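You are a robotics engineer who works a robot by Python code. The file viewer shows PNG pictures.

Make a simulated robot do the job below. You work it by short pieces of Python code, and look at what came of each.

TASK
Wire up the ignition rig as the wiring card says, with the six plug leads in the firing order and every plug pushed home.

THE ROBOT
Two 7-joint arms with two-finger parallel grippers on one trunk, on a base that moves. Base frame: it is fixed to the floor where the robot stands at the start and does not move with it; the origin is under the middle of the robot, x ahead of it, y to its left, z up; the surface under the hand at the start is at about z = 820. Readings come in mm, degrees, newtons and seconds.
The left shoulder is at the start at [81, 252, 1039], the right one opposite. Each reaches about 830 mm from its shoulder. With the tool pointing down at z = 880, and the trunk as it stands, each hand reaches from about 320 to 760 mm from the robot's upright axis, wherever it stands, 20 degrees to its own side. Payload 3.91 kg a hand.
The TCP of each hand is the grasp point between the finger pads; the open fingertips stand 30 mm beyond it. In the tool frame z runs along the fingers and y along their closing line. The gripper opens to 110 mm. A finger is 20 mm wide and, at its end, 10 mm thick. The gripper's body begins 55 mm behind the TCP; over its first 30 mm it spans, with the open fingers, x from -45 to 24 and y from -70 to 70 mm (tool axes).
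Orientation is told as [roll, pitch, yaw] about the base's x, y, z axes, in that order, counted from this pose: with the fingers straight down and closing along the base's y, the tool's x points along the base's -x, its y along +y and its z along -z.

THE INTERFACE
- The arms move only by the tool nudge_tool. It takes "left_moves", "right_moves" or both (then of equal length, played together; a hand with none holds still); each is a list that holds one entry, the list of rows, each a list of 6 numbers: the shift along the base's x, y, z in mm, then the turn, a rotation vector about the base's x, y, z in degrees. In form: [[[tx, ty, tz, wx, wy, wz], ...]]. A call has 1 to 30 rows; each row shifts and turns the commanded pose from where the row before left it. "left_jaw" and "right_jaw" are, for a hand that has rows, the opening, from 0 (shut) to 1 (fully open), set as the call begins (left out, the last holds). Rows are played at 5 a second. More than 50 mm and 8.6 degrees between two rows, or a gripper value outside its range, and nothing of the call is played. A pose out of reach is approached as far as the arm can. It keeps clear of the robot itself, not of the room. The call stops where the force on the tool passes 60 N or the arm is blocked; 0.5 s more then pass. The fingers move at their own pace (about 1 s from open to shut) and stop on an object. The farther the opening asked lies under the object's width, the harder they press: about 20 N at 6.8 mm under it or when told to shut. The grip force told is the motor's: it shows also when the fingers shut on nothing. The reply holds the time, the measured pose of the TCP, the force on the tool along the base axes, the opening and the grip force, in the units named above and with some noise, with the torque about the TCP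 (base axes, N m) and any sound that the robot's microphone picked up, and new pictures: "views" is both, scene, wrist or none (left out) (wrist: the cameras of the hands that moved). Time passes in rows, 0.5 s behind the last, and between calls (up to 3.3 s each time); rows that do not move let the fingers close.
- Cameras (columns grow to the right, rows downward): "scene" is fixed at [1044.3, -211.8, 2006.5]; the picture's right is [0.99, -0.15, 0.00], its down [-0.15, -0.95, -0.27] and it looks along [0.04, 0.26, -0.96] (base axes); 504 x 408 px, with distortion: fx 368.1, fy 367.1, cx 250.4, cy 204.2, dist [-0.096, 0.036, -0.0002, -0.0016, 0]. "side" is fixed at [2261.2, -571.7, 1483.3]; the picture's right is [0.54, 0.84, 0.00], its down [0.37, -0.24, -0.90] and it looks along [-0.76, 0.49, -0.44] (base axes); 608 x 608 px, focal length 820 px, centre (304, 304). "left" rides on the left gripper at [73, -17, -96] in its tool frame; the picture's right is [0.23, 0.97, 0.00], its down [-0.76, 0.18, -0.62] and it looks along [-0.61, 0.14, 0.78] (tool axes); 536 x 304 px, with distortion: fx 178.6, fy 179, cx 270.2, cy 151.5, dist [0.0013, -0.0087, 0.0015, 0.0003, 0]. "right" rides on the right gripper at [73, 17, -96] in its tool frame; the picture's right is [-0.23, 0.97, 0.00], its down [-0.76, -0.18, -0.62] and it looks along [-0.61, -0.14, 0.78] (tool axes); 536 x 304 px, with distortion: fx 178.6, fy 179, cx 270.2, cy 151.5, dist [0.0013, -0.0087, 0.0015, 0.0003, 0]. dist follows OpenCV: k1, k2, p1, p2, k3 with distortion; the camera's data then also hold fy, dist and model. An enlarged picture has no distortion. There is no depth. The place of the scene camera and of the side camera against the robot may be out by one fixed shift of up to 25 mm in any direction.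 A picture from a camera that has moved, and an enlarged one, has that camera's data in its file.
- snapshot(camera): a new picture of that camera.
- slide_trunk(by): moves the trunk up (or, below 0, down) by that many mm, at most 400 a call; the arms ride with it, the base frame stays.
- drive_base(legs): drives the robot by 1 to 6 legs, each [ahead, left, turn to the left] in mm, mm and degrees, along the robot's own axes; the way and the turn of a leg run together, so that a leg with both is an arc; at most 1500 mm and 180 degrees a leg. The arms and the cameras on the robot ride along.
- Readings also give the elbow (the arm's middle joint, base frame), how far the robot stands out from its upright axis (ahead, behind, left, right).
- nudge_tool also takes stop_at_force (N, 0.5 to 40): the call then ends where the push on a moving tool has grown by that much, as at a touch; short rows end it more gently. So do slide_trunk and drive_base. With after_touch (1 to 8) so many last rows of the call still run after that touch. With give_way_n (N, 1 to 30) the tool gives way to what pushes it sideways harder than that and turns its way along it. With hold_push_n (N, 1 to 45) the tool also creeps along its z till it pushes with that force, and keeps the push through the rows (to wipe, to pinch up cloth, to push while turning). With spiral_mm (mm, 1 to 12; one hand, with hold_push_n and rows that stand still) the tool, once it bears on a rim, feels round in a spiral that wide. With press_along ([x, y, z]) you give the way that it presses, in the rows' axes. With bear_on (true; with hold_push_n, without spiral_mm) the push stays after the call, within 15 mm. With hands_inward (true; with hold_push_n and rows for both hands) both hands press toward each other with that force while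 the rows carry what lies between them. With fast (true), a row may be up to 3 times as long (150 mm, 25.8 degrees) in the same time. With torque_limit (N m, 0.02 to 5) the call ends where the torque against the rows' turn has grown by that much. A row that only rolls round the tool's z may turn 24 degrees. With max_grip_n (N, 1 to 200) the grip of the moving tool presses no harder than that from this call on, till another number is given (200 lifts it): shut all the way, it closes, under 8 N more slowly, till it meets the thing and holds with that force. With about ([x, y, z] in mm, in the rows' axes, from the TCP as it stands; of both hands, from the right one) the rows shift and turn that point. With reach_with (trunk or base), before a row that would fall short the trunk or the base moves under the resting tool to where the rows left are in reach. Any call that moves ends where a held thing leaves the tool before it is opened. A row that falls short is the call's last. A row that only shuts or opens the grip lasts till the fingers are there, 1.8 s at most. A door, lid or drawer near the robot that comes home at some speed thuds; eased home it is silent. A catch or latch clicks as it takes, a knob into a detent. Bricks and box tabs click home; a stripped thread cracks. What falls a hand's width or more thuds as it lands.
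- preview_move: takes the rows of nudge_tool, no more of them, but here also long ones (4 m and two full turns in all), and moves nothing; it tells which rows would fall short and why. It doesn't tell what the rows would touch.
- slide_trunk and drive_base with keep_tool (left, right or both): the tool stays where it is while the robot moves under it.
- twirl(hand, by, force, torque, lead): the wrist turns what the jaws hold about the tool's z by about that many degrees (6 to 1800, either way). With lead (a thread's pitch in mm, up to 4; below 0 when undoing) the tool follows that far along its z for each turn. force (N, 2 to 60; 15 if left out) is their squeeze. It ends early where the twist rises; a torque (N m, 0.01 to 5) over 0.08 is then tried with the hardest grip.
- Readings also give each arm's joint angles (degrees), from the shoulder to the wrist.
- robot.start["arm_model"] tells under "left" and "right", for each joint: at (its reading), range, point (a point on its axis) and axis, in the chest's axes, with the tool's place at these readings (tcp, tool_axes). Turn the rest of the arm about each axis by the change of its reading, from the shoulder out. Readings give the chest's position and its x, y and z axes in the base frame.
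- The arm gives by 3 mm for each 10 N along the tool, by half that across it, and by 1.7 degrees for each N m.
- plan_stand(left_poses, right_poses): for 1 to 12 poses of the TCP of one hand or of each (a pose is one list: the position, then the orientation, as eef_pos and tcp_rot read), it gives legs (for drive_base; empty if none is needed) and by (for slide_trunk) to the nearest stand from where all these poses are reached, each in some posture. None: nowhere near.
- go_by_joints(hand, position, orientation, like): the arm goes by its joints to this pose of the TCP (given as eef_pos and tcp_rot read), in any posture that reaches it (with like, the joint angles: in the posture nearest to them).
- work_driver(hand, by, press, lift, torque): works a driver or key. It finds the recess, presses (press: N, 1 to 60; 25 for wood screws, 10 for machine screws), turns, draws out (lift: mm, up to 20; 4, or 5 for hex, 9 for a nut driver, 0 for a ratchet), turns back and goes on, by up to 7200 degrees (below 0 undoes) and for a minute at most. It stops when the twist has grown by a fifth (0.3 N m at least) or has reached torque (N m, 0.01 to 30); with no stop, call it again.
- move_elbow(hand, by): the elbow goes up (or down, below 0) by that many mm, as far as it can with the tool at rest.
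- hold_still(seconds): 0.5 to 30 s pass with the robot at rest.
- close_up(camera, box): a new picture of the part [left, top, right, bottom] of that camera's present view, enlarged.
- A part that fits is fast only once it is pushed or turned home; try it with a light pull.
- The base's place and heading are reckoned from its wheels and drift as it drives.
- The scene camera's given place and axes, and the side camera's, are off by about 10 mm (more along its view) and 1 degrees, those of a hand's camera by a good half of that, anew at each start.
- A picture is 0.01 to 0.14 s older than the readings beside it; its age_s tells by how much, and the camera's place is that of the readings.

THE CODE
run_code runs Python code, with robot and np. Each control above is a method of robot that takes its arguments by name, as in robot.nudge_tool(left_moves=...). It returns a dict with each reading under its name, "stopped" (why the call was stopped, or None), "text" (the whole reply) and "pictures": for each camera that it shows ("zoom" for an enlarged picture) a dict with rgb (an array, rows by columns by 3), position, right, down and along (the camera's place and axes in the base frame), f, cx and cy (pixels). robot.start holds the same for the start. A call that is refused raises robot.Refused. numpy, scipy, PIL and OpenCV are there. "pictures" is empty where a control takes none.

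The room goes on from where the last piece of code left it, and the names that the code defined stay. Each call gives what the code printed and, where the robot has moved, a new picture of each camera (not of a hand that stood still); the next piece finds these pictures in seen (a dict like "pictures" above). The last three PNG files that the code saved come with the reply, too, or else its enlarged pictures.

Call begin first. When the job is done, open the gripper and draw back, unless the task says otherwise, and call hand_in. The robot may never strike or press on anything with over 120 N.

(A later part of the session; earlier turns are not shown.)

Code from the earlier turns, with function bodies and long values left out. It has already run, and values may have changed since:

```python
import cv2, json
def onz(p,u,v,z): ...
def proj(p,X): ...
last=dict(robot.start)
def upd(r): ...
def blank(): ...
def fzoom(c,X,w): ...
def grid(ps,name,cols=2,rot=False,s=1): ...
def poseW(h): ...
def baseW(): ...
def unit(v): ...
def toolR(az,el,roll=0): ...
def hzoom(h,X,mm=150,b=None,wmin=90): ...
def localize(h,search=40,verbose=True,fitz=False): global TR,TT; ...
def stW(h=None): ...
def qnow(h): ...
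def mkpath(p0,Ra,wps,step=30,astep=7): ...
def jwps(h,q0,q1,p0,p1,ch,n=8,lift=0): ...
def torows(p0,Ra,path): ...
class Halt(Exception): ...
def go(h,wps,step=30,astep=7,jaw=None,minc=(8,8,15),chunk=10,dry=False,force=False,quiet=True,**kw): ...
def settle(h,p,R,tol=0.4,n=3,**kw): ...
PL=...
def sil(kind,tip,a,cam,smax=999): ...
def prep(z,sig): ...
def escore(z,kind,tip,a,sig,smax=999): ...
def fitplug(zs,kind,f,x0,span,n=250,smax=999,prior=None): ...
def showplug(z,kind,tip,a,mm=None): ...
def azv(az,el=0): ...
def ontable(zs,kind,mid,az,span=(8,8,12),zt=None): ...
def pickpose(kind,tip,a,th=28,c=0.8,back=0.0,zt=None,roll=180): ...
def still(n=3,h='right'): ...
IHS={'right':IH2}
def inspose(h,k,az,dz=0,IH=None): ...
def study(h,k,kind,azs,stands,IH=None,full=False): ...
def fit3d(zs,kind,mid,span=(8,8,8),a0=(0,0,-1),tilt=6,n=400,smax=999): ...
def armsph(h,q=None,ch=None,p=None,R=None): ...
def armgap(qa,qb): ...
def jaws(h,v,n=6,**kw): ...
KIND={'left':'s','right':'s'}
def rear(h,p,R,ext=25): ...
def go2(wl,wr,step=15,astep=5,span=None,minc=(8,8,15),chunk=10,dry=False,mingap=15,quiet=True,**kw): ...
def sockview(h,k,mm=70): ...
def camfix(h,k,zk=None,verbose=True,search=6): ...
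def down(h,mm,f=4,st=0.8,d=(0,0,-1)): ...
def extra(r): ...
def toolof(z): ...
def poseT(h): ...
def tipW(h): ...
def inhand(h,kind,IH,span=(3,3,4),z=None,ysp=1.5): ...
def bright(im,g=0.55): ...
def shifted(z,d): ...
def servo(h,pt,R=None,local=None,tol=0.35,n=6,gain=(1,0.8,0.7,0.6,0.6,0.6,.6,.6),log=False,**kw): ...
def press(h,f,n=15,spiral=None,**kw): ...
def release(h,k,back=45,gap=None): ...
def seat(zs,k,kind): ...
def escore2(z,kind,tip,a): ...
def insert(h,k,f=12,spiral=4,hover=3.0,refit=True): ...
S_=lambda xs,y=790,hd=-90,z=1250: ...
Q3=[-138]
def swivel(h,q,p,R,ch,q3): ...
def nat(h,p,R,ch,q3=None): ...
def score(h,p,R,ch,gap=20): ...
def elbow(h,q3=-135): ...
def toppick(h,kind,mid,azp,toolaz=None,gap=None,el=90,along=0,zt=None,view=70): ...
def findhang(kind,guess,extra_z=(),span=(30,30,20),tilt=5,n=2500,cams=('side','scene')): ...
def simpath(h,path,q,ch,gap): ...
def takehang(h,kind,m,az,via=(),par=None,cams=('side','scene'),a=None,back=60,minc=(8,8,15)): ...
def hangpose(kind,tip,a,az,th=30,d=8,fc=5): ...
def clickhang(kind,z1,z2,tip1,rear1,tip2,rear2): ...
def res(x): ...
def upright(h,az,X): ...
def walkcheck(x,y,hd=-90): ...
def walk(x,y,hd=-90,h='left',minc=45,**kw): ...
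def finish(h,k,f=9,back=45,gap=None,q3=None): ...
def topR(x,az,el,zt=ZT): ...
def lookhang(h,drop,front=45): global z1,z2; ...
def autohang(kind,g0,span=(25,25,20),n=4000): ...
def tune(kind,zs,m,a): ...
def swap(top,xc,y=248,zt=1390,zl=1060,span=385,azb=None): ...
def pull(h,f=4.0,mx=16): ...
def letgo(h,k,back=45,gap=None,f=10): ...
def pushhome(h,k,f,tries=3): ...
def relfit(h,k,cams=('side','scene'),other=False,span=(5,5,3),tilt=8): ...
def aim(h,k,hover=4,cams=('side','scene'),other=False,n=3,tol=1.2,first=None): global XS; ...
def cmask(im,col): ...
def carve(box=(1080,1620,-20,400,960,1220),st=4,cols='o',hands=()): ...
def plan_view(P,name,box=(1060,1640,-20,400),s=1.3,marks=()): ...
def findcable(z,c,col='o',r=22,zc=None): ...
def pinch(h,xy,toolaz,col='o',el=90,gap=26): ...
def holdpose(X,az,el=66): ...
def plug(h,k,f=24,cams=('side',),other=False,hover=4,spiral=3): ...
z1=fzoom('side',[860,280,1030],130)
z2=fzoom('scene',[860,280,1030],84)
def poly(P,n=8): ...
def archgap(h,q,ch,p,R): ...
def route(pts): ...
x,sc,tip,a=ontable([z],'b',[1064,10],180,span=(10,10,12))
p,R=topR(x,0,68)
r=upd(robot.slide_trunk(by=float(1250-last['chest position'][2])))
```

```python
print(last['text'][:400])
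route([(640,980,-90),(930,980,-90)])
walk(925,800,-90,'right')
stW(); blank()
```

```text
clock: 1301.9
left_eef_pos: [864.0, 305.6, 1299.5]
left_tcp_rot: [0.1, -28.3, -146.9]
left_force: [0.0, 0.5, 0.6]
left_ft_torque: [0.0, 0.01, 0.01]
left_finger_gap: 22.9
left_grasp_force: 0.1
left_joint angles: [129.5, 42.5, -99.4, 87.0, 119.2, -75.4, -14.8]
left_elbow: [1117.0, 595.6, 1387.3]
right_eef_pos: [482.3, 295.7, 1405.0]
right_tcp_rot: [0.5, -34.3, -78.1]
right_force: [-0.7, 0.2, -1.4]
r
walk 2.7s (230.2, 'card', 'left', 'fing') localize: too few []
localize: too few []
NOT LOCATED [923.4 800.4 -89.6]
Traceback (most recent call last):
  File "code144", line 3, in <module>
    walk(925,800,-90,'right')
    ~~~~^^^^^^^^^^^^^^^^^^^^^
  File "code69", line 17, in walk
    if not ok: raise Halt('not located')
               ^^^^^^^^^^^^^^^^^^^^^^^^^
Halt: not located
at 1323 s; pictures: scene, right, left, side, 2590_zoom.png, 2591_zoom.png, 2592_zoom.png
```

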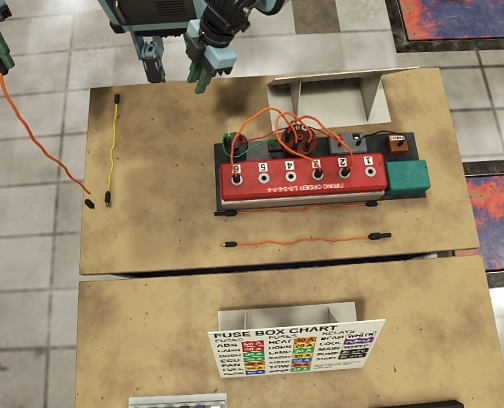

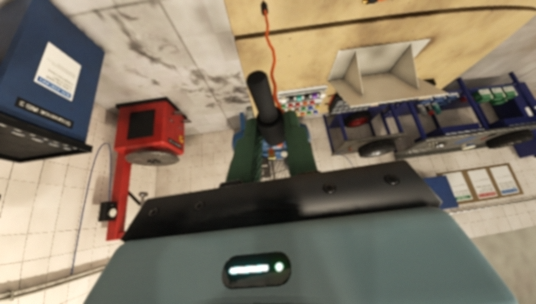

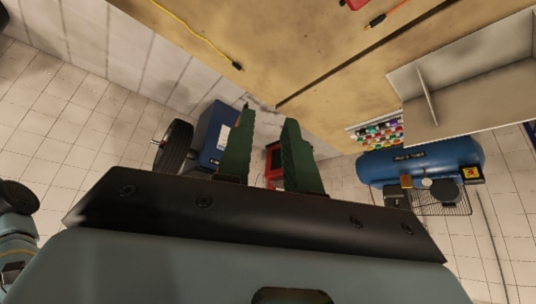

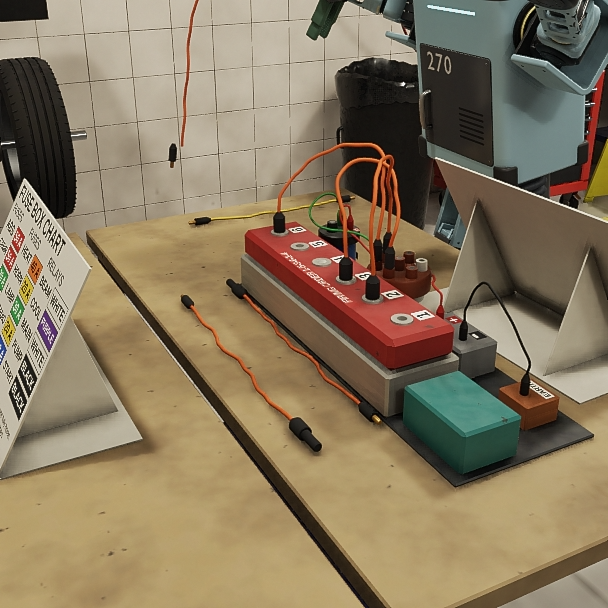

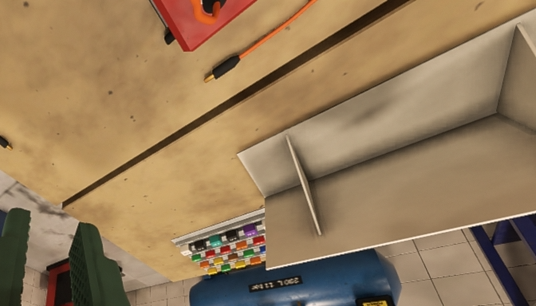

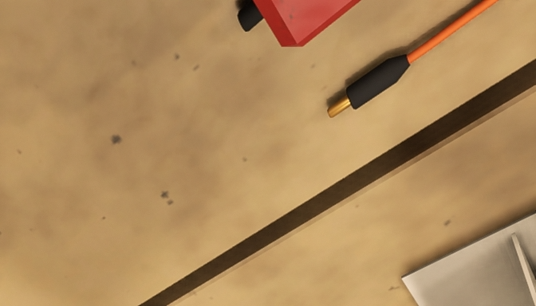

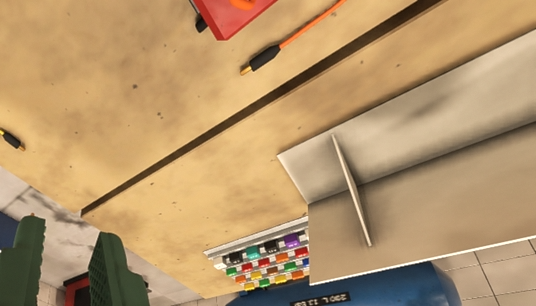

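```python
go2([([1130,290,1280],toolR(-152,60))],[([825,270,1400],toolR(-15,58))],step=10,astep=3)
ok=localize('right',search=70); print(ok,baseW())
if ok:
    go2([([1100,280,1260],toolR(-152,60))],[([810,260,1400],toolR(-20,56))],step=5,astep=2)
    upd(robot.hold_still(seconds=30)); upd(robot.hold_still(seconds=20))
    g0=lookhang('right',405,70); stW()
```

```text
loc right n 9 / 11 shift [33.64 47.77] rot 2.52 res 0.34
loc right n 12 / 12 shift [ 0.23 -0.01] rot -0.03 res 0.35
True (np.float64(915.3636449115658), np.float64(772.9562417223258), np.float64(-92.13724985046854))
[913.4  224.23 978.15]
left p [1100.3  281.  1259. ] rpy [   0.   -30.  -152.1] F [ 0.1 -0.2  0. ] gap 22.9 gf 0.1 q [ 128   51 -100   99  116  -70  -12] {'fing': (241.2, 'card'), 'body': (203.4, 'card'), 'arm': (250.6, 'card', 3)}
right p [ 811.1  259.7 1401. ] rpy [  0.  -33.7 -19.8] F [-0.1  0.  -0.1] gap 20.5 gf 20.2 q [114  21 -57  67 102 -99 -17] {'fing': (498.1, 'Pc1'), 'body': (518.8, 'Pc1'), 'arm': (421.7, 'table', 10)}
base [915.4 773.  -92.1] chest z 1257.7 t 1390.9
at 1391 s; pictures: scene, right, left, side, a.png
```

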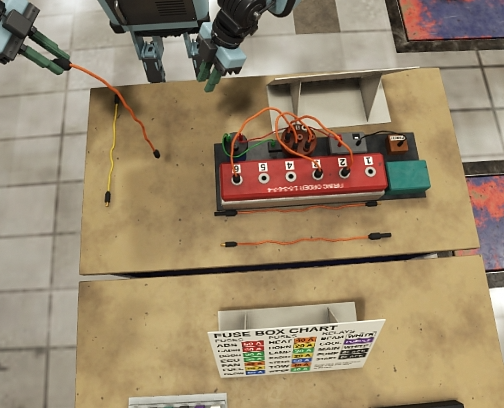

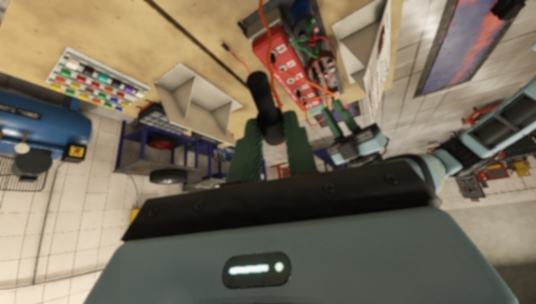

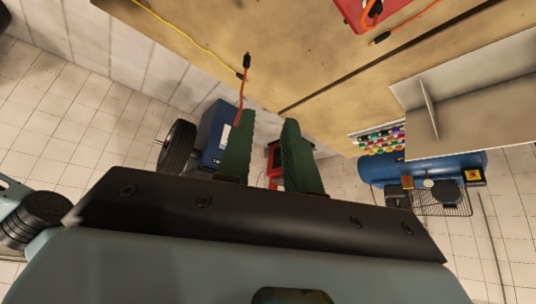

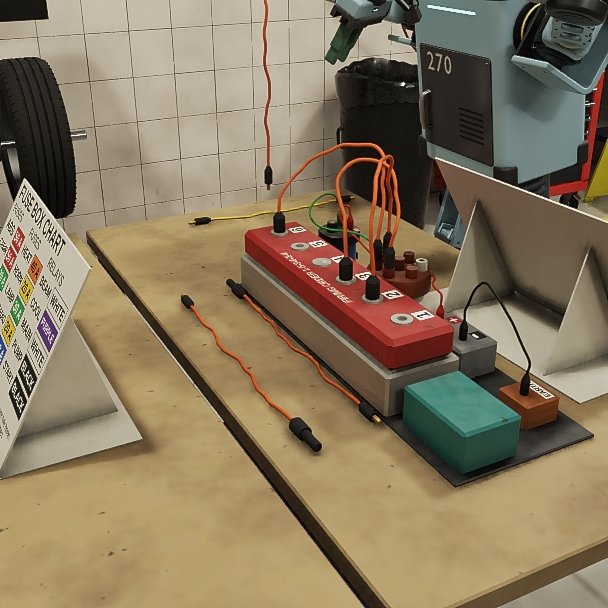

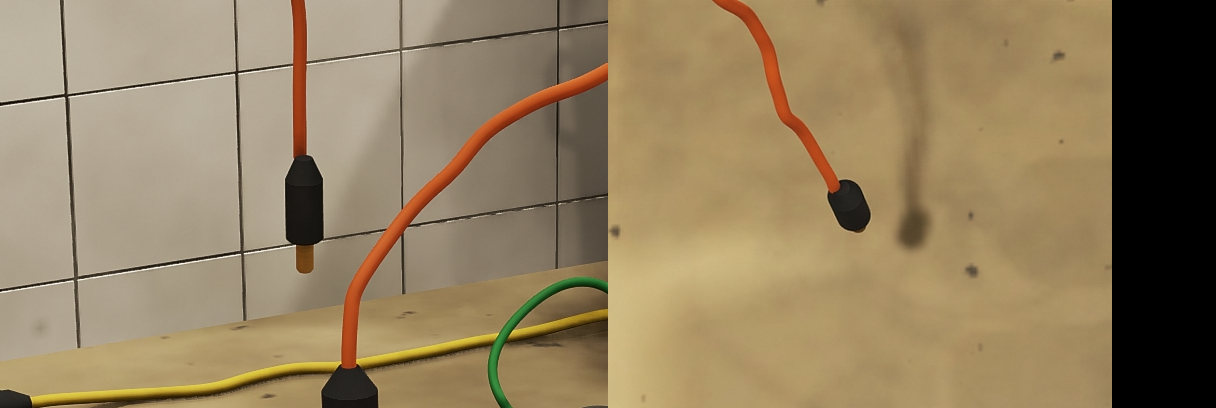

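```python
def calm(kind,g0,tol=3.0,tries=4,span=(25,25,20)):
    global z1,z2
    for k in range(tries):
        M=[];A=[]
        for i in range(3):
            upd(robot.hold_still(seconds=0.5+0.3*i))
            z1=fzoom('side',g0,130); z2=fzoom('scene',g0,84)
            m,t,a,sc=fit3d([z1,z2],kind,g0,span,n=2500,tilt=10); m,t,a,sc=fit3d([z1,z2],kind,m,(3,3,3),a0=a,n=250,tilt=8)
            if sc>0.6: M.append(m);A.append(a)
        if len(M)>=2:
            sp=np.ptp(M,axis=0); print('calm',np.mean(M,0),'spread',sp,len(M))
            if sp.max()<tol*2 and len(M)==3: break
        else: print('not found',m,sc)
        upd(robot.hold_still(seconds=25))
    if len(M)<2: grid([z1,z2],'a.png'); raise Halt('hanging plug not found')
    return np.mean(M,0),unit(np.mean(A,0))
m,a=calm('h',np.array([908,226,985.])); print(m,a); blank()
```

```text
not found [905.89 227.58 973.51] 0.8910928064895983
not found [903.17 229.44 971.21] 0.8871704113624159
not found [938.65 218.05 976.81] 0.5989499464985104
calm [908.81 229.56 970.04] spread [10.43  1.51  4.71] 2
[908.81 229.56 970.04] [ 0.02 -0.02 -1.  ]
at 1530 s; pictures: scene, side, z.png
```

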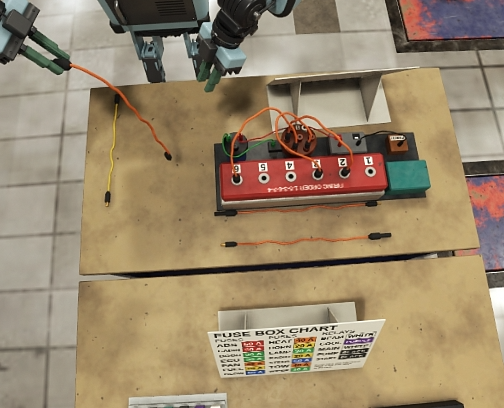

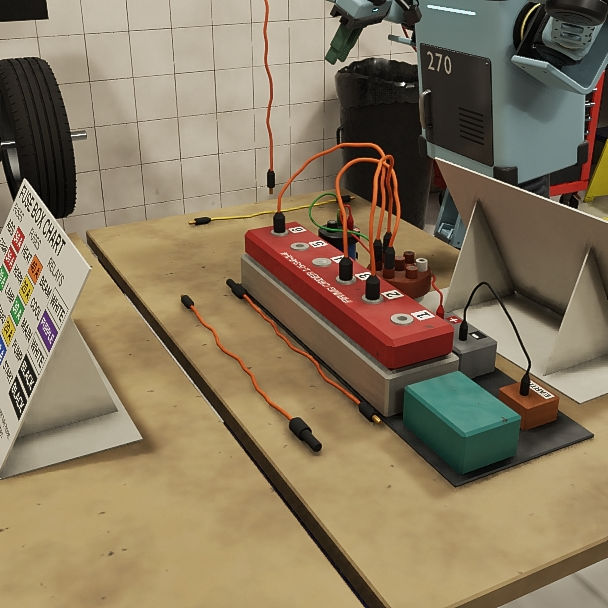

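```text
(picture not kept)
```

```python
def meanxy(g0,n=8):
    X=[]
    for i in range(n):
        if i: upd(robot.hold_still(seconds=0.5+0.13*(i%4)))
        z=fzoom('scene',g0,84); im=z['rgb'].astype(int); mk=(im.max(2)<62).astype(np.uint8)
        mk=cv2.morphologyEx(mk,cv2.MORPH_OPEN,np.ones((7,7),np.uint8)); nl,lab,stt,cen=cv2.connectedComponentsWithStats(mk)
        uv=proj(z,[g0])[0]; c=[(np.linalg.norm(cen[j]-uv),j) for j in range(1,nl) if 500<stt[j,4]<6000]
        if c and min(c)[0]<110: X.append(onz(z,*cen[min(c)[1]],g0[2]+2))
    X=np.array(X); print('sway',np.round(X[:,:2]).tolist())
    return np.r_[(X.max(0)+X.min(0))[:2]/2,g0[2]],np.ptp(X,axis=0)[:2]
def takesway(h,kind,m,az,via=(),par=(29,8.5,6),a=None,back=60,minc=(8,8,15)):
    g=PL[kind]; a=np.array([0,0,-1.]) if a is None else a; tip=m+a*(g['lp']+g['lb']/2)
    pg,Rg,IH=hangpose(kind,tip,a,az,*par); pre=pg-azv(az)*back
    go(h,list(via)+[(pre-azv(az)*30+[0,0,40],Rg),(pre,Rg)],jaw=(2*g['rb']+44)/110,minc=minc)
    go(h,[(pg,Rg)],step=12,minc=minc); servo(h,pg,Rg,tol=1.0,n=2)
    for w in (24,14,7): jaws(h,(2*g['rb']+w)/110,n=8)
    upd(robot.hold_still(seconds=3)); ims=[]
    for it in range(3):
        zs=[hzoom(h,m,100 if kind!='b' else 140),fzoom('side',m,102)]
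        m,tip,a2,sc=fit3d(zs,kind,m,(8,8,4),a0=a,tilt=4,n=1200); p,R=poseW(h)
        e=R.T@(tip-p)-IH[0]; print('  offset in fingers',e,a2,'sc %.2f'%sc); ims=[showplug(z,kind,tip,a2) for z in zs]
        if sc<0.35 or np.linalg.norm(e)>12: grid(ims,'a.png'); raise Halt('plug not where expected')
        if abs(e@IH[1])<1.5 and np.hypot(e[0],e[2])<2.8: break
        servo(h,p+R@(e*[1,0,1]),None,tol=1.0,n=2); upd(robot.hold_still(seconds=2))
    jaws(h,0); KIND[h]=kind
    IHS[h],sc,im=inhand(h,kind,(IH[0]+e*[1,0,1],IH[1])); print('gap',last[h+'_finger_gap'],'in hand',IHS[h],'sc %.2f'%sc)
    ims=[ims[0],im,fzoom('side',m+[0,0,20],102)['rgb'][150:456,36:572]]; grid([bright(i) for i in ims],'a.png',cols=3,s=0.75)
    if abs(last[h+'_finger_gap']-(2*g['rb']-1))>3: raise Halt('bad grip')
m,sp=meanxy(np.array([920,224,972.])); print(m,sp)
takesway('left','h',m,-150,via=[([1030,300,1200],toolR(-150,60))]); stW('left')
```

```text
sway [[962.0, 212.0], [902.0, 227.0], [903.0, 227.0], [935.0, 219.0], [959.0, 212.0], [923.0, 222.0], [911.0, 225.0], [907.0, 226.0]]
[931.87 219.22 972.  ] [59.64 15.33]
  offset in fingers [-4.84 -3.37 -5.25] [-0.    0.02 -1.  ] sc 0.71
  offset in fingers [ 0.9  -4.27 -2.31] [ 0.01  0.02 -1.  ] sc 0.76
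  offset in fingers [-1.87 -3.59  0.64] [ 0.02  0.03 -1.  ] sc 0.77
gap 16.0 in hand (array([11.3 ,  0.71, 53.72]), array([0.5 , 0.  , 0.87])) sc 0.79
left p [ 951.1  220.  1001.2] rpy [   0.1  -28.7 -149.9] F [ 0.7  0.5 -0.2] gap 16.0 gf 19.9 q [ 102   24 -111   84   95  -42    0] {'fing': (129.8, 'red'), 'body': (79.1, 'Pc1'), 'arm': (113.4, 'card', 4)}
base [915.4 773.  -92.1] chest z 1257.7 t 1565.4
at 1565 s; pictures: scene, left, side, a.png
```

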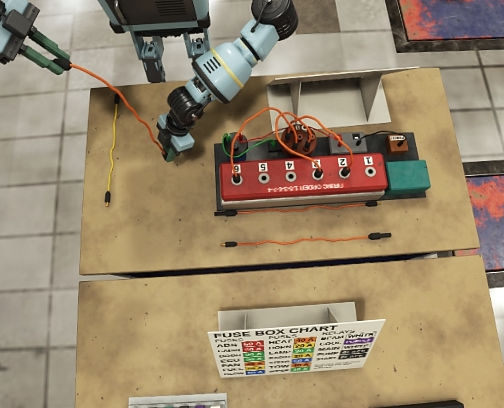

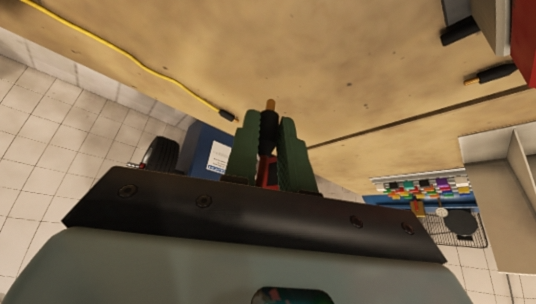

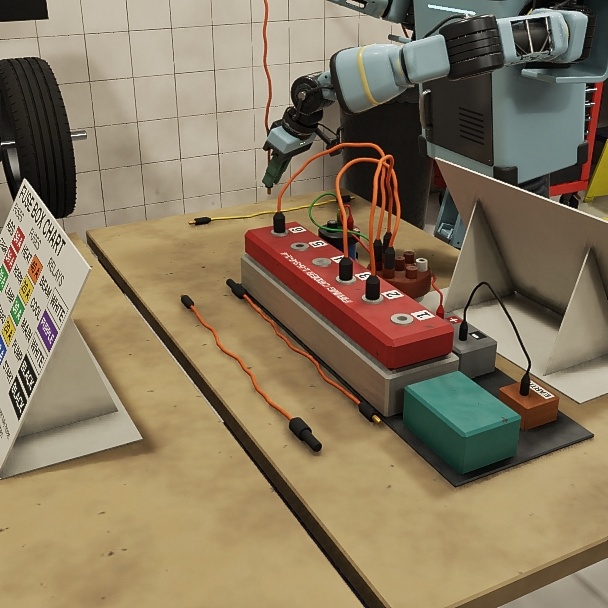

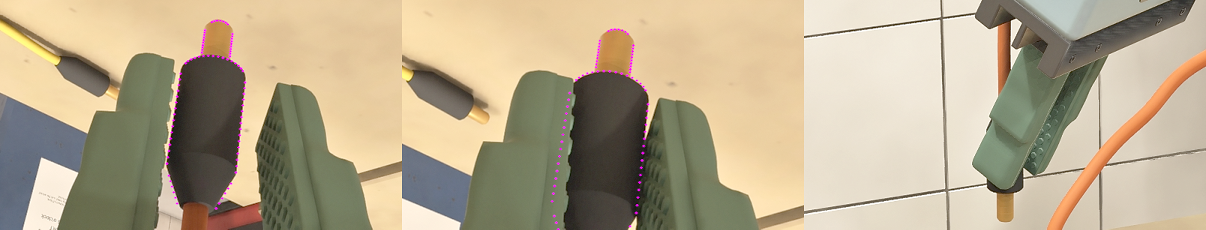

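```python
swap('right',875)
upd(robot.hold_still(seconds=10))
g0=lookhang('left',368,75); stW()
```

```text
[ 852.24  235.29 1022.78]
left p [ 943.2  248.1 1390.2] rpy [  -0.1  -26.9 -172.1] F [-0.6 -0.1 -0.2] gap 15.9 gf 19.5 q [130  14 -90  54 127 -91 -32] {'fing': (425.5, 'Pw6'), 'body': (394.1, 'card'), 'arm': (289.8, 'card', 8)}
right p [ 741.2  263.  1116.2] rpy [  0.1 -35.1 -17.8] F [-0.5  0.1  0.3] gap 55.4 gf 0.2 q [ 121   42 -119   95  128  -46  -39] {'fing': (266.4, 'table'), 'body': (283.2, 'table'), 'arm': (361.0, 'table', 0)}
base [915.4 773.  -92.1] chest z 1258.5 t 1594.5
at 1594 s; pictures: scene, right, left, side, a.png
```

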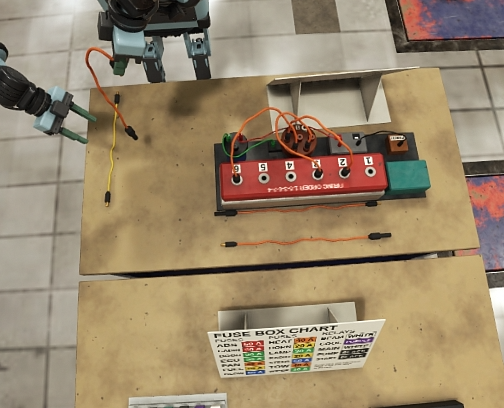

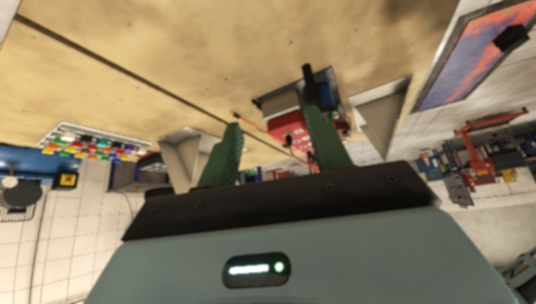

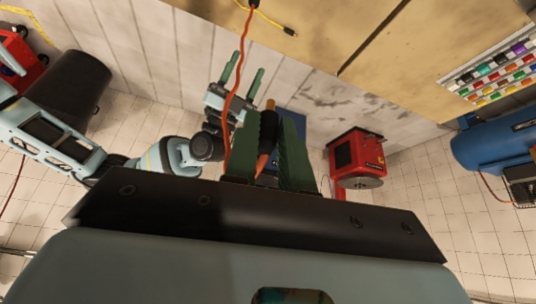

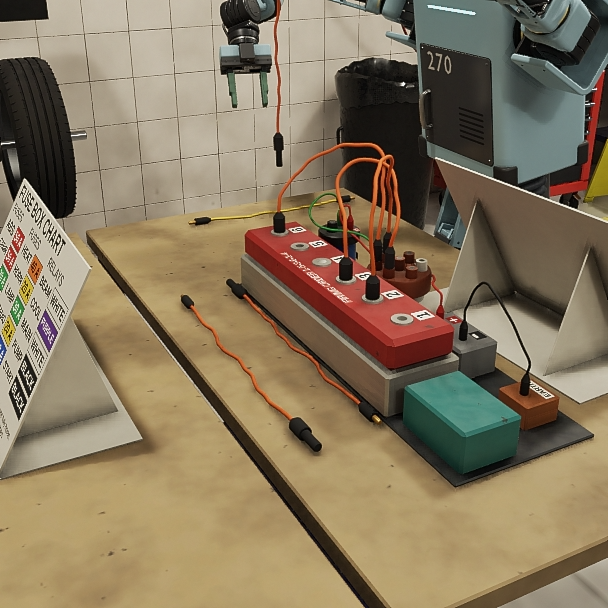

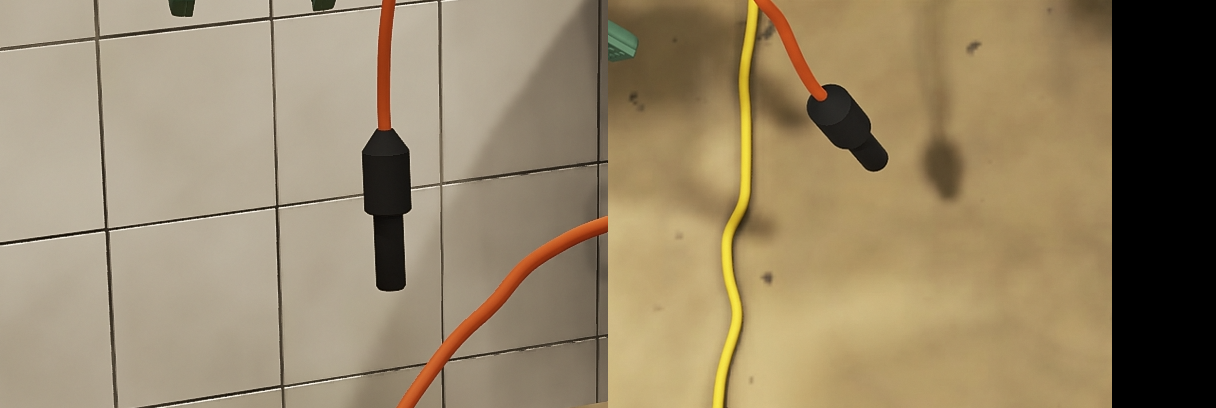

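```python
m,a=calm('b',np.array([842,281,1025.]),tries=1)
takehang('right','b',m,-15,a=a,par=(29,8.5,6))
new,sc,im=inhand('left','h',IHS['left']); print(new,sc,IHS['left']); IHS['left']=new
Q3[0]=-130
study('left','t4','h',[-215,-205,-195,-185,-175,-165],S_([1200,1260,1320,1380],778))
Q3[0]=-100
study('right','w4','b',[20,10,0,-10,-20,-35,-50],S_([1260,1320,1380,1440],778))
```

```text
calm [ 840.72  282.83 1025.03] spread [0.06 0.04 0.03] 3
hang [ 841.03  282.54 1025.14] [ 0.05 -0.   -1.  ] sc 0.65
  offset in fingers [-1.75 -0.77  0.06] sc 0.61
gap 21.0 in hand (array([19.53,  0.2 , 73.92]), array([0.45, 0.  , 0.89])) sc 0.64
(array([11.58,  0.53, 53.38]), array([0.51, 0.  , 0.86])) 0.7755252519451568 (array([11.3 ,  0.71, 53.72]), array([0.5 , 0.  , 0.87]))
left t4 (1200, 778, -90, 1250) -215:66/f7t4/b3Pt2 -205:59/f7t4/b5Pt2 -195:53/f6tc/b8Pt2 -185:47/f4tc/b12Pt2 -175:34/f4tc/b12card -165:20/f5tc/b6card
left t4 (1260, 778, -90, 1250) -215:69 -205:63 -195:55 -185:48 -175:34 -165:20
left t4 (1320, 778, -90, 1250) -215:70 -205:64 -195:58 -185:48 -175:34 -165:20
left t4 (1380, 778, -90, 1250) -215:67 -205:63 -195:58 -185:48 -175:34 -165:20
right w4 (1260, 778, -90, 1250) 20:-99/f9red/b28red 10:-99/f9red/b28red 0:-99/f9red/b28red -10:-99/f9red/b28red -20:42/f9red/b28red -35:83/f9red/b28red -50:100/f9red/b28red
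right w4 (1320, 778, -90, 1250) 20:-99 10:-99 0:-99 -10:42 -20:77 -35:110 -50:100
right w4 (1380, 778, -90, 1250) 20:-99 10:-99 0:12 -10:65 -20:95 -35:110 -50:98
right w4 (1440, 778, -90, 1250) 20:-99 10:-99 0:27 -10:72 -20:101 -35:106 -50:92
at 1604 s; pictures: scene, right, side, a.png
```

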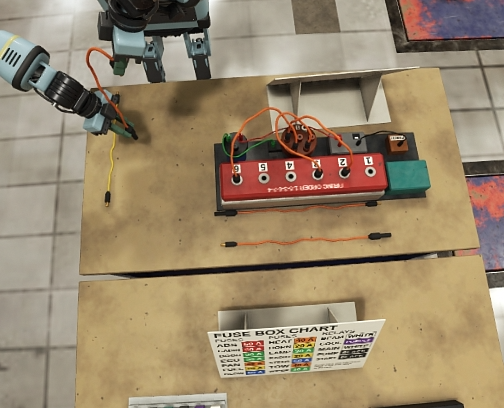

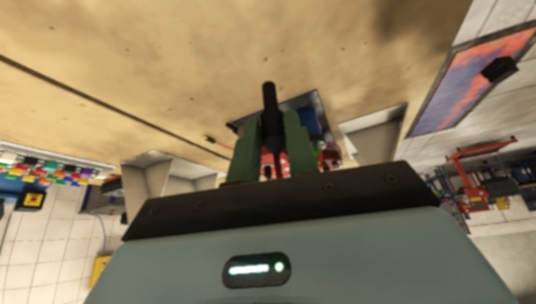

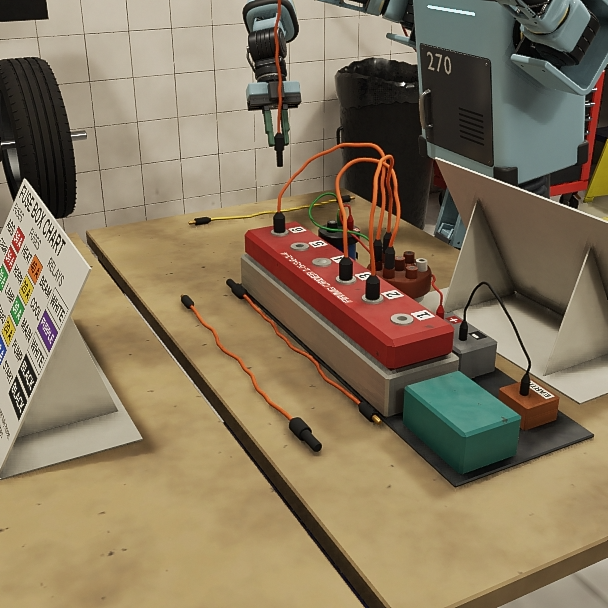

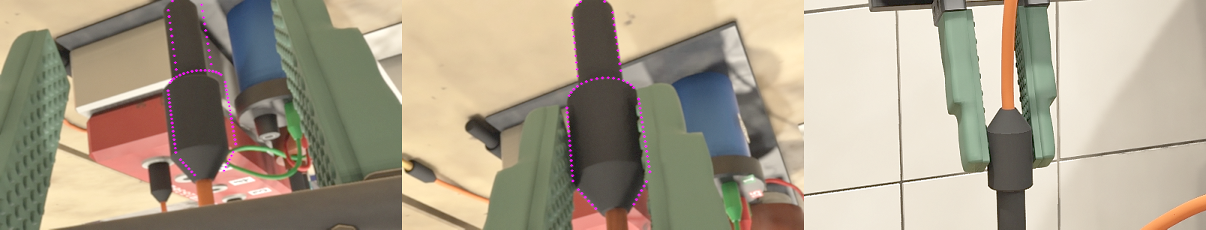

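```python
go2([upright('left',-172,[1000,250,1260]),upright('left',-172,[1000,245,1200])],[upright('right',-18,[840,220,1080]),upright('right',-20,[845,140,1180])],step=20,span=385)
walk(1375,782,-90,'right'); print(tipW('left'),tipW('right'))
go2([upright('left',-178,[1440,250,1160]),upright('left',-180,[1430,255,1110])],[upright('right',-12,[1290,105,1150]),upright('right',-10,[1292,112,1030])],step=14,span=385)
stW()
grid([fzoom('side',[1320,190,1080],300),fzoom('scene',[1320,190,1080],140)],'a.png')
```

```text
walk 5.2s (166.0, 'card', 'left', 'fing') located [1365.6  778.4  -90.7]
[1468.22  258.73 1201.79] [1313.54  149.4  1180.69]
plan2 14 ik False {'left': [110, 30, -95, 81, 120, -69, -43], 'right': [102, -2, -114, 11, 139, -79, -71]} lim 2 {'fing': (108.9, 'card', 'left', 13), 'body': (113.7, 'card', 'left', 13), 'arm': (158.6, 'card', 4, 'right', 13)} gap (144, 0, 0, 6) span 209 right hand would fall short: row 3, 4, 5 (row 3: the arm is stretched; short by 8.0 mm and 1.0 degrees; the last pose is in reach with the trunk moved by -50.0 mm; with reach_with the robot looks for a place from which the rows are in reach)
Traceback (most recent call last):
  File "code150", line 3, in <module>
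    go2([upright('left',-178,[1440,250,1160]),upright('left',-180,[1430,255,1110])],[upright('right',-12,[1290,105,1150]),upright('right',-10,[1292,112,1030])],step=14,span=385)
    ~~~^^^^^^^^^^^^^^^^^^^^^^^^^^^^^^^^^^^^^^^^^^^^^^^^^^^^^^^^^^^^^^^^^^^^^^^^^^^^^^^^^^^^^^^^^^^^^^^^^^^^^^^^^^^^^^^^^^^^^^^^^^^^^^^^^^^^^^^^^^^^^^^^^^^^^^^^^^^^^^^^^^^^^^^^^^
  File "code47", line 34, in go2
    if bad: raise Halt('refused')
            ^^^^^^^^^^^^^^^^^^^^^
Halt: refused
at 1613 s; pictures: scene, right, left, side, 2778_zoom.png, 2779_zoom.png, 2780_zoom.png
```

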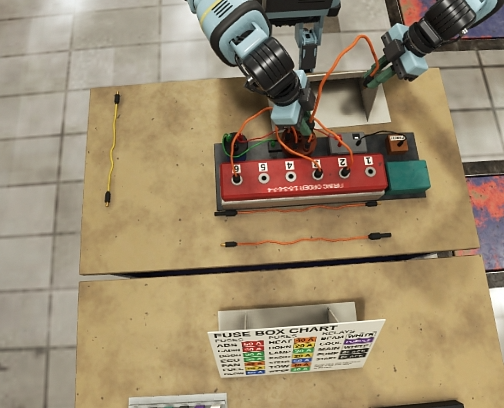

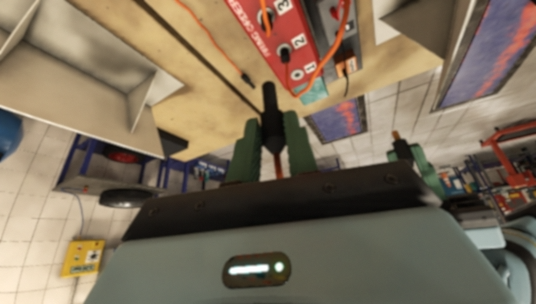

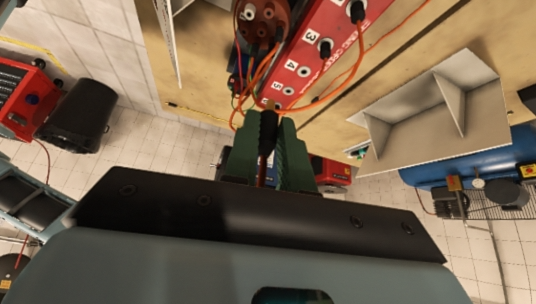

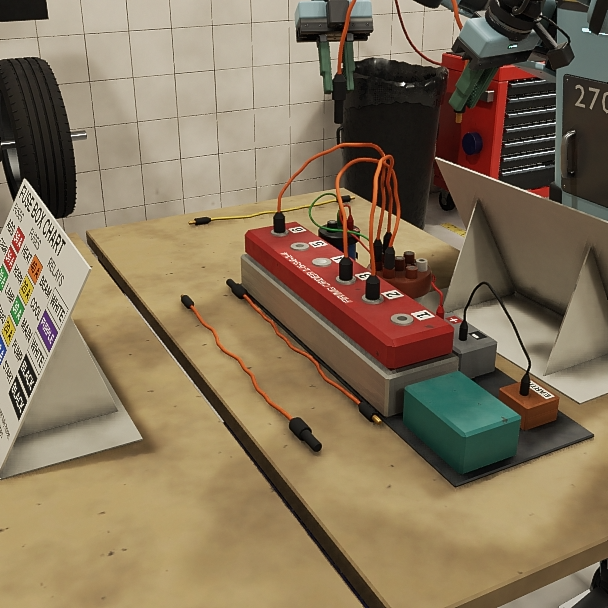

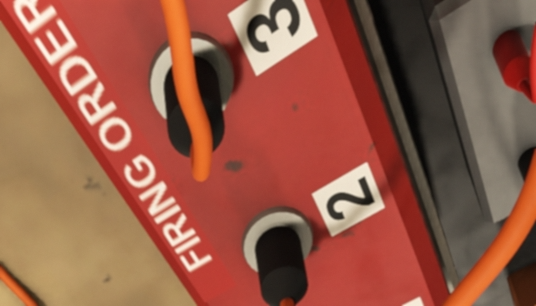

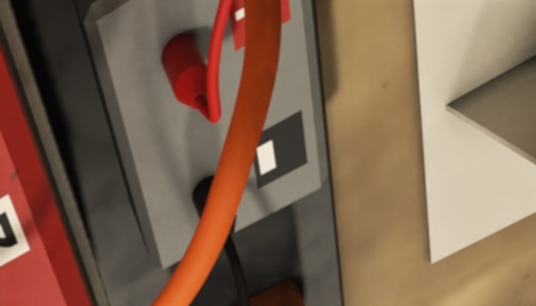

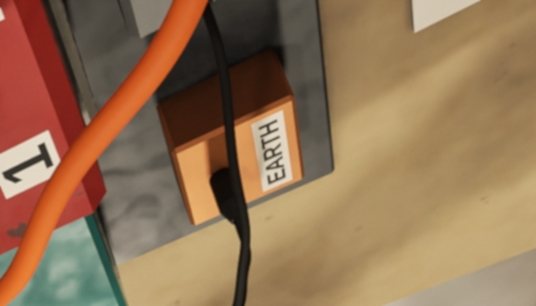

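```python
r=upd(robot.slide_trunk(by=-14,keep_tool='both')); print(r['stopped'],last['chest position'])
go2([upright('left',-178,[1440,250,1160]),upright('left',-180,[1430,255,1110])],[upright('right',-18,[1292,122,1150]),upright('right',-14,[1292,122,1030])],step=14,span=385)
stW()
grid([fzoom('side',[1320,190,1080],300),fzoom('scene',[1320,190,1080],140)],'a.png')
```

```text
None [1393.1, 795.5, 1247.6]
left p [1448.5  255.  1161.1] rpy [   0.1  -30.6 -179.7] F [-0.1 -0.8  0.3] gap 15.9 gf 20.4 q [114  32 -94  84 119 -70 -40] {'fing': (109.1, 'card'), 'body': (113.5, 'card'), 'arm': (166.9, 'card', 4)}
right p [1278.1  125.8 1104.1] rpy [ -0.5 -27.1 -14. ] F [-0.1  0.6  0.3] gap 21.0 gf 20.2 q [ 112   11 -109   41  130  -68  -53] {'fing': (112.3, 'Pw3'), 'body': (133.8, 'Pw3'), 'arm': (188.7, 'card', 4)}
base [1365.8  778.4  -90.6] chest z 1244.8 t 1617.5
at 1617 s; pictures: scene, right, left, side, a.png
```

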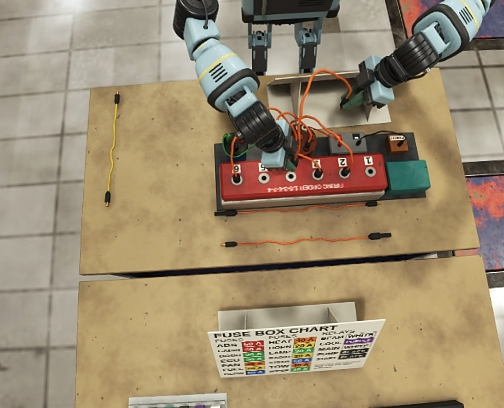

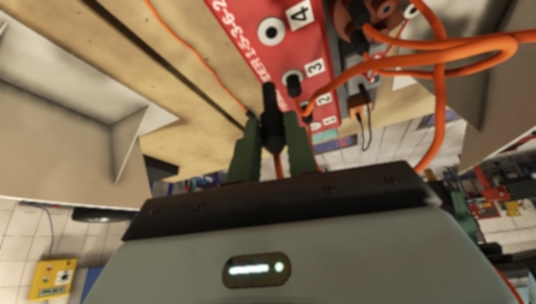

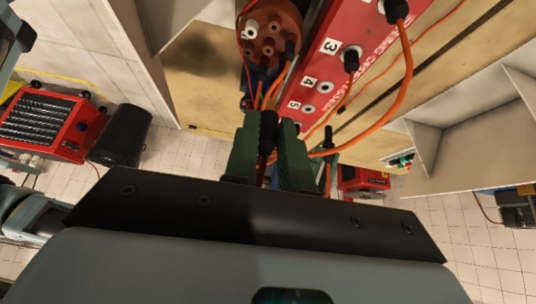

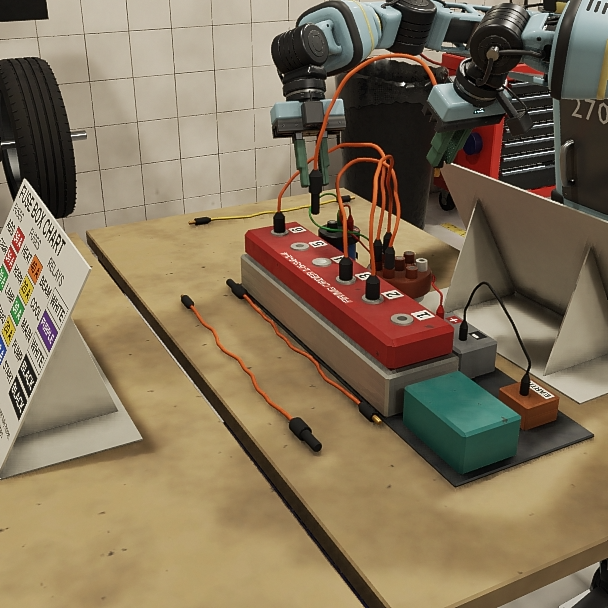

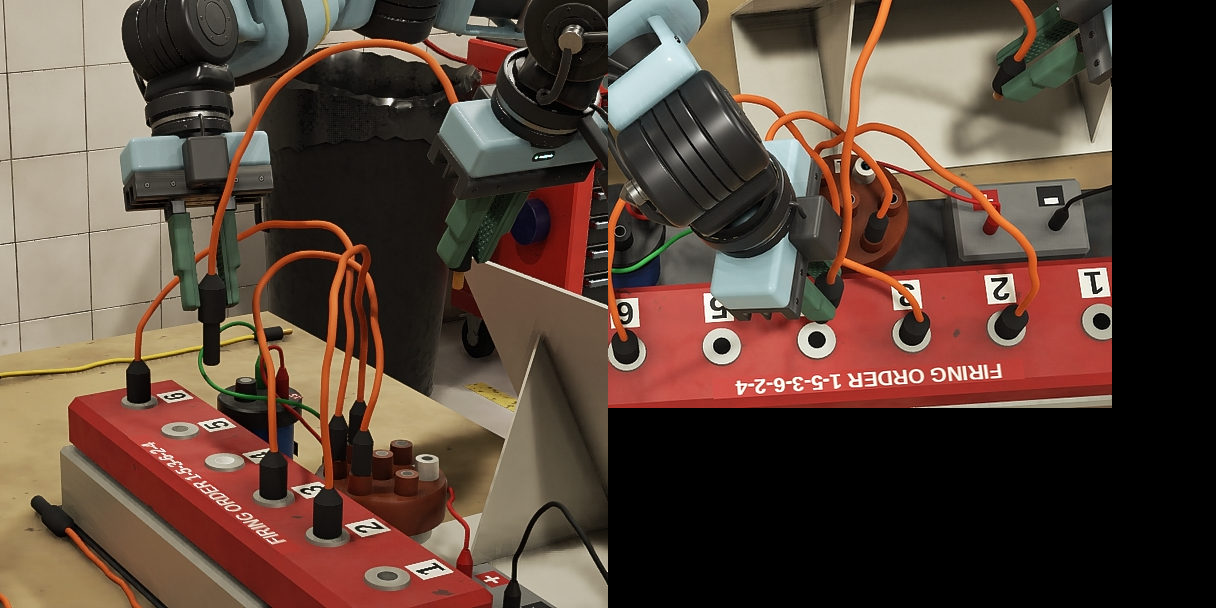

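```python
go2([upright('left',-180,[1430,258,1075])],[inspose('right','w4',-12,13)],step=10,span=385)
print(last['right_force'],last['left_force'])
ok=plug('right','w4',f=24,cams=('side',)); print(ok)
if ok:
    press('right',15,n=6); print(pull('right',4))
```

```text
[-0.8, 0.5, -0.3] [0.3, -0.5, -0.1]
tip-socket [-1.75 -0.04 16.56] axis [ 0.01  0.   -1.  ] sc 0.67 in hand (array([19.47,  0.36, 73.12]), array([ 0.44, -0.  ,  0.9 ])) was (array([19.53,  0.2 , 73.92]), array([0.45, 0.  , 0.89]))
tip-socket [ 1.13 -1.68  3.73] axis [ 0.02 -0.02 -1.  ] sc 0.65 in hand (array([18.22, -0.  , 73.35]), array([ 0.42, -0.01,  0.91])) was (array([19.47,  0.36, 73.12]), array([ 0.44, -0.  ,  0.9 ]))
tip-socket [-2.25  3.2   3.42] axis [-0.04  0.02 -1.  ] sc 0.66 in hand (array([20.42,  0.61, 72.5 ]), array([0.46, 0.  , 0.89])) was (array([18.22, -0.  , 73.35]), array([ 0.42, -0.01,  0.91]))
the right tool went since the first touch: [-0.4, -0.6, -21.8] | heard: snap | stops so far: 1 | stopped in row 15 (right hand): it sank and bears again, or is held from two sides; the commanded pose is now the measured one [-0.2, 1.4, 0.9] tip [  1.27  -1.52 -37.64]
True
pull True [(9.0, 0.4), (5.2, 0.5), (4.1, -0.2), (3.2, -0.2), (0.7, -0.2), (1.0, -0.2), (-0.6, -0.2), (-1.8, -0.3), (-5.4, -0.0)]
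True
at 1640 s; pictures: scene, right, left, side, a.png
```

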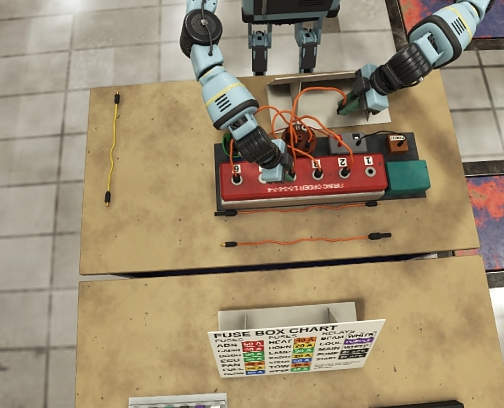

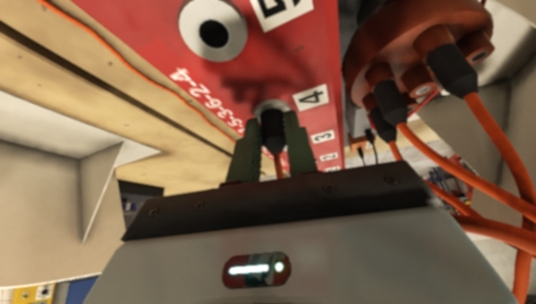

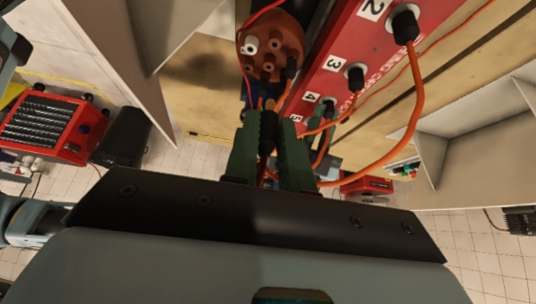

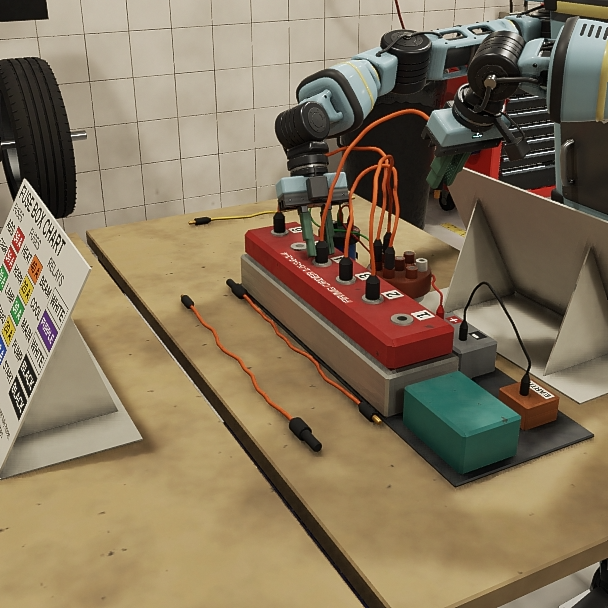

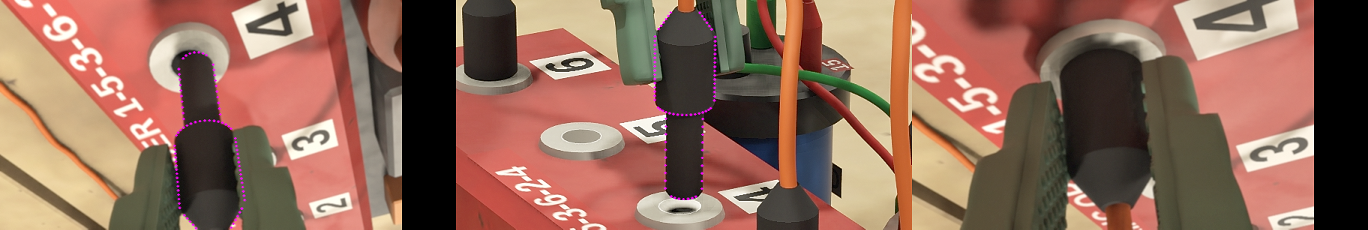

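```python
im=letgo('right','w4',back=35)
p,R=poseW('right'); go('right',[(p+[8,-14,40],None),([1278,122,1130],None),([1275,135,1210],toolR(-20,63))],step=12,stop_at_force=3)
stW()
grid([fzoom('side',[1320,190,1080],300),fzoom('scene',[1320,190,1080],140),im],'a.png',cols=3,s=0.8)
```

```text
w4 stands proud by 0.0 sc 0.85
left p [1448.   258.5 1128.1] rpy [  -0.6  -30.5 -180. ] F [-1.   0.7  0.1] gap 15.9 gf 19.9 q [111  32 -96  85 118 -66 -42] {'fing': (96.4, 'card'), 'body': (93.0, 'card'), 'arm': (143.5, 'card', 3)}
right p [1273.4  137.8 1210.4] rpy [  0.  -26.9 -19.8] F [0.1 0.2 0.6] gap 30.6 gf 0.0 q [ 120   12 -106   43  129  -75  -43] {'fing': (192.6, 'Pw4'), 'body': (212.1, 'Pw4'), 'arm': (251.9, 'card', 4)}
base [1365.8  778.4  -90.6] chest z 1246.2 t 1653.9
at 1654 s; pictures: scene, right, side, a.png
```

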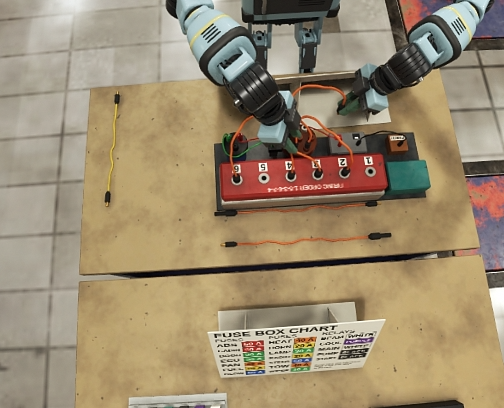

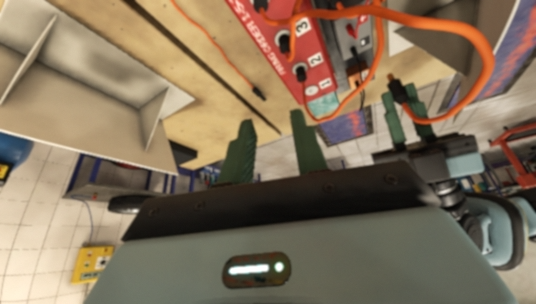

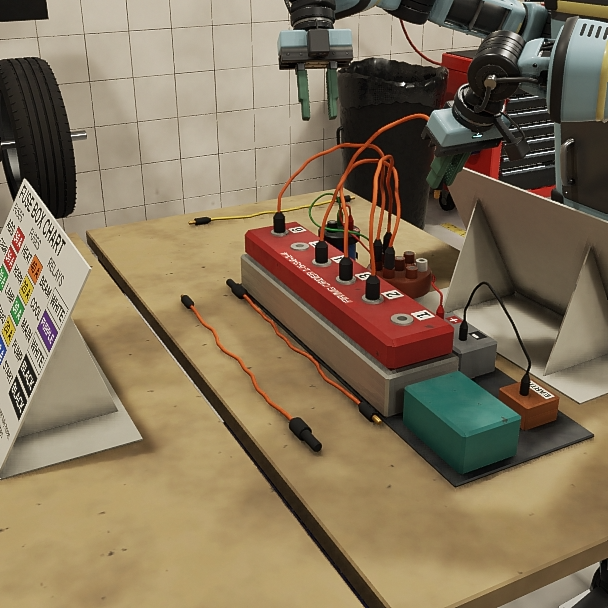

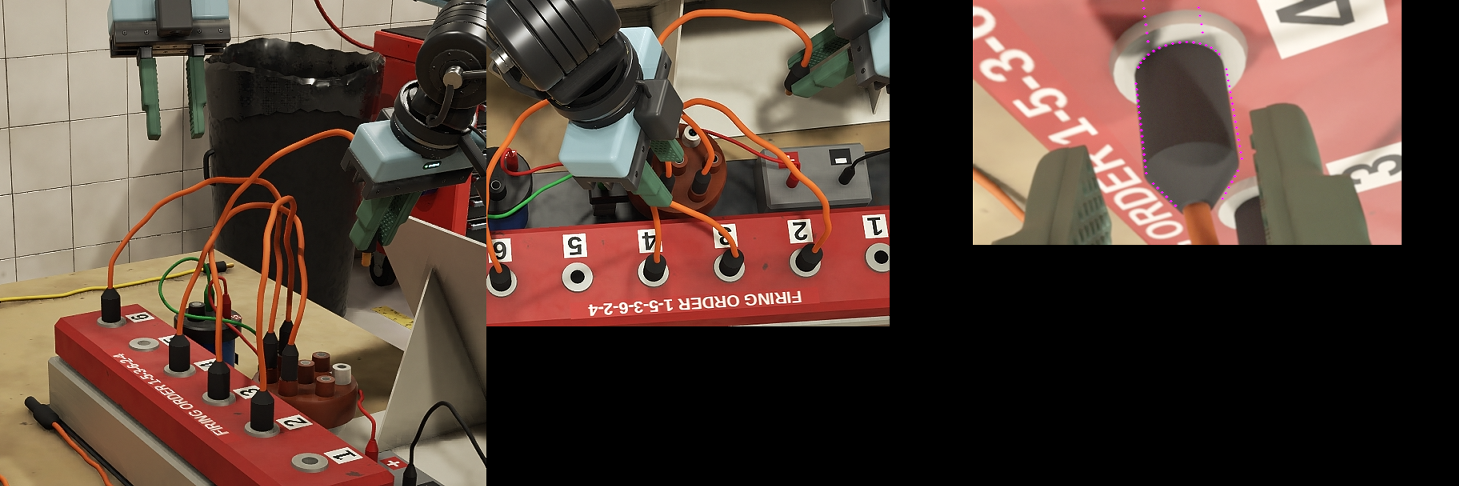

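```python
go('right',[([1170,230,1300],toolR(-30,64))],step=22)
elbow('left',-130)
go('left',[upright('left',-184,[1420,280,1010]),upright('left',-185,[1395,289,970]),upright('left',-185,[1350,292,962])],step=11,stop_at_force=4)
stW('left')
grid([fzoom('side',[1340,240,1050],240),fzoom('scene',[1340,240,1050],120)],'a.png')
```

```text
left p [1367.1  289.6 1014.6] rpy [  0.4 -30.5 174.8] F [ 0.8  0.  -0.2] gap 15.8 gf 20.1 q [ 115   19 -120   87  129  -42  -48] {'fing': (37.7, 'Pt3'), 'body': (20.6, 'card'), 'arm': (56.9, 'card', 0)}
base [1365.8  778.4  -90.6] chest z 1245.8 t 1665.5
at 1666 s; pictures: scene, right, left, side, a.png
```

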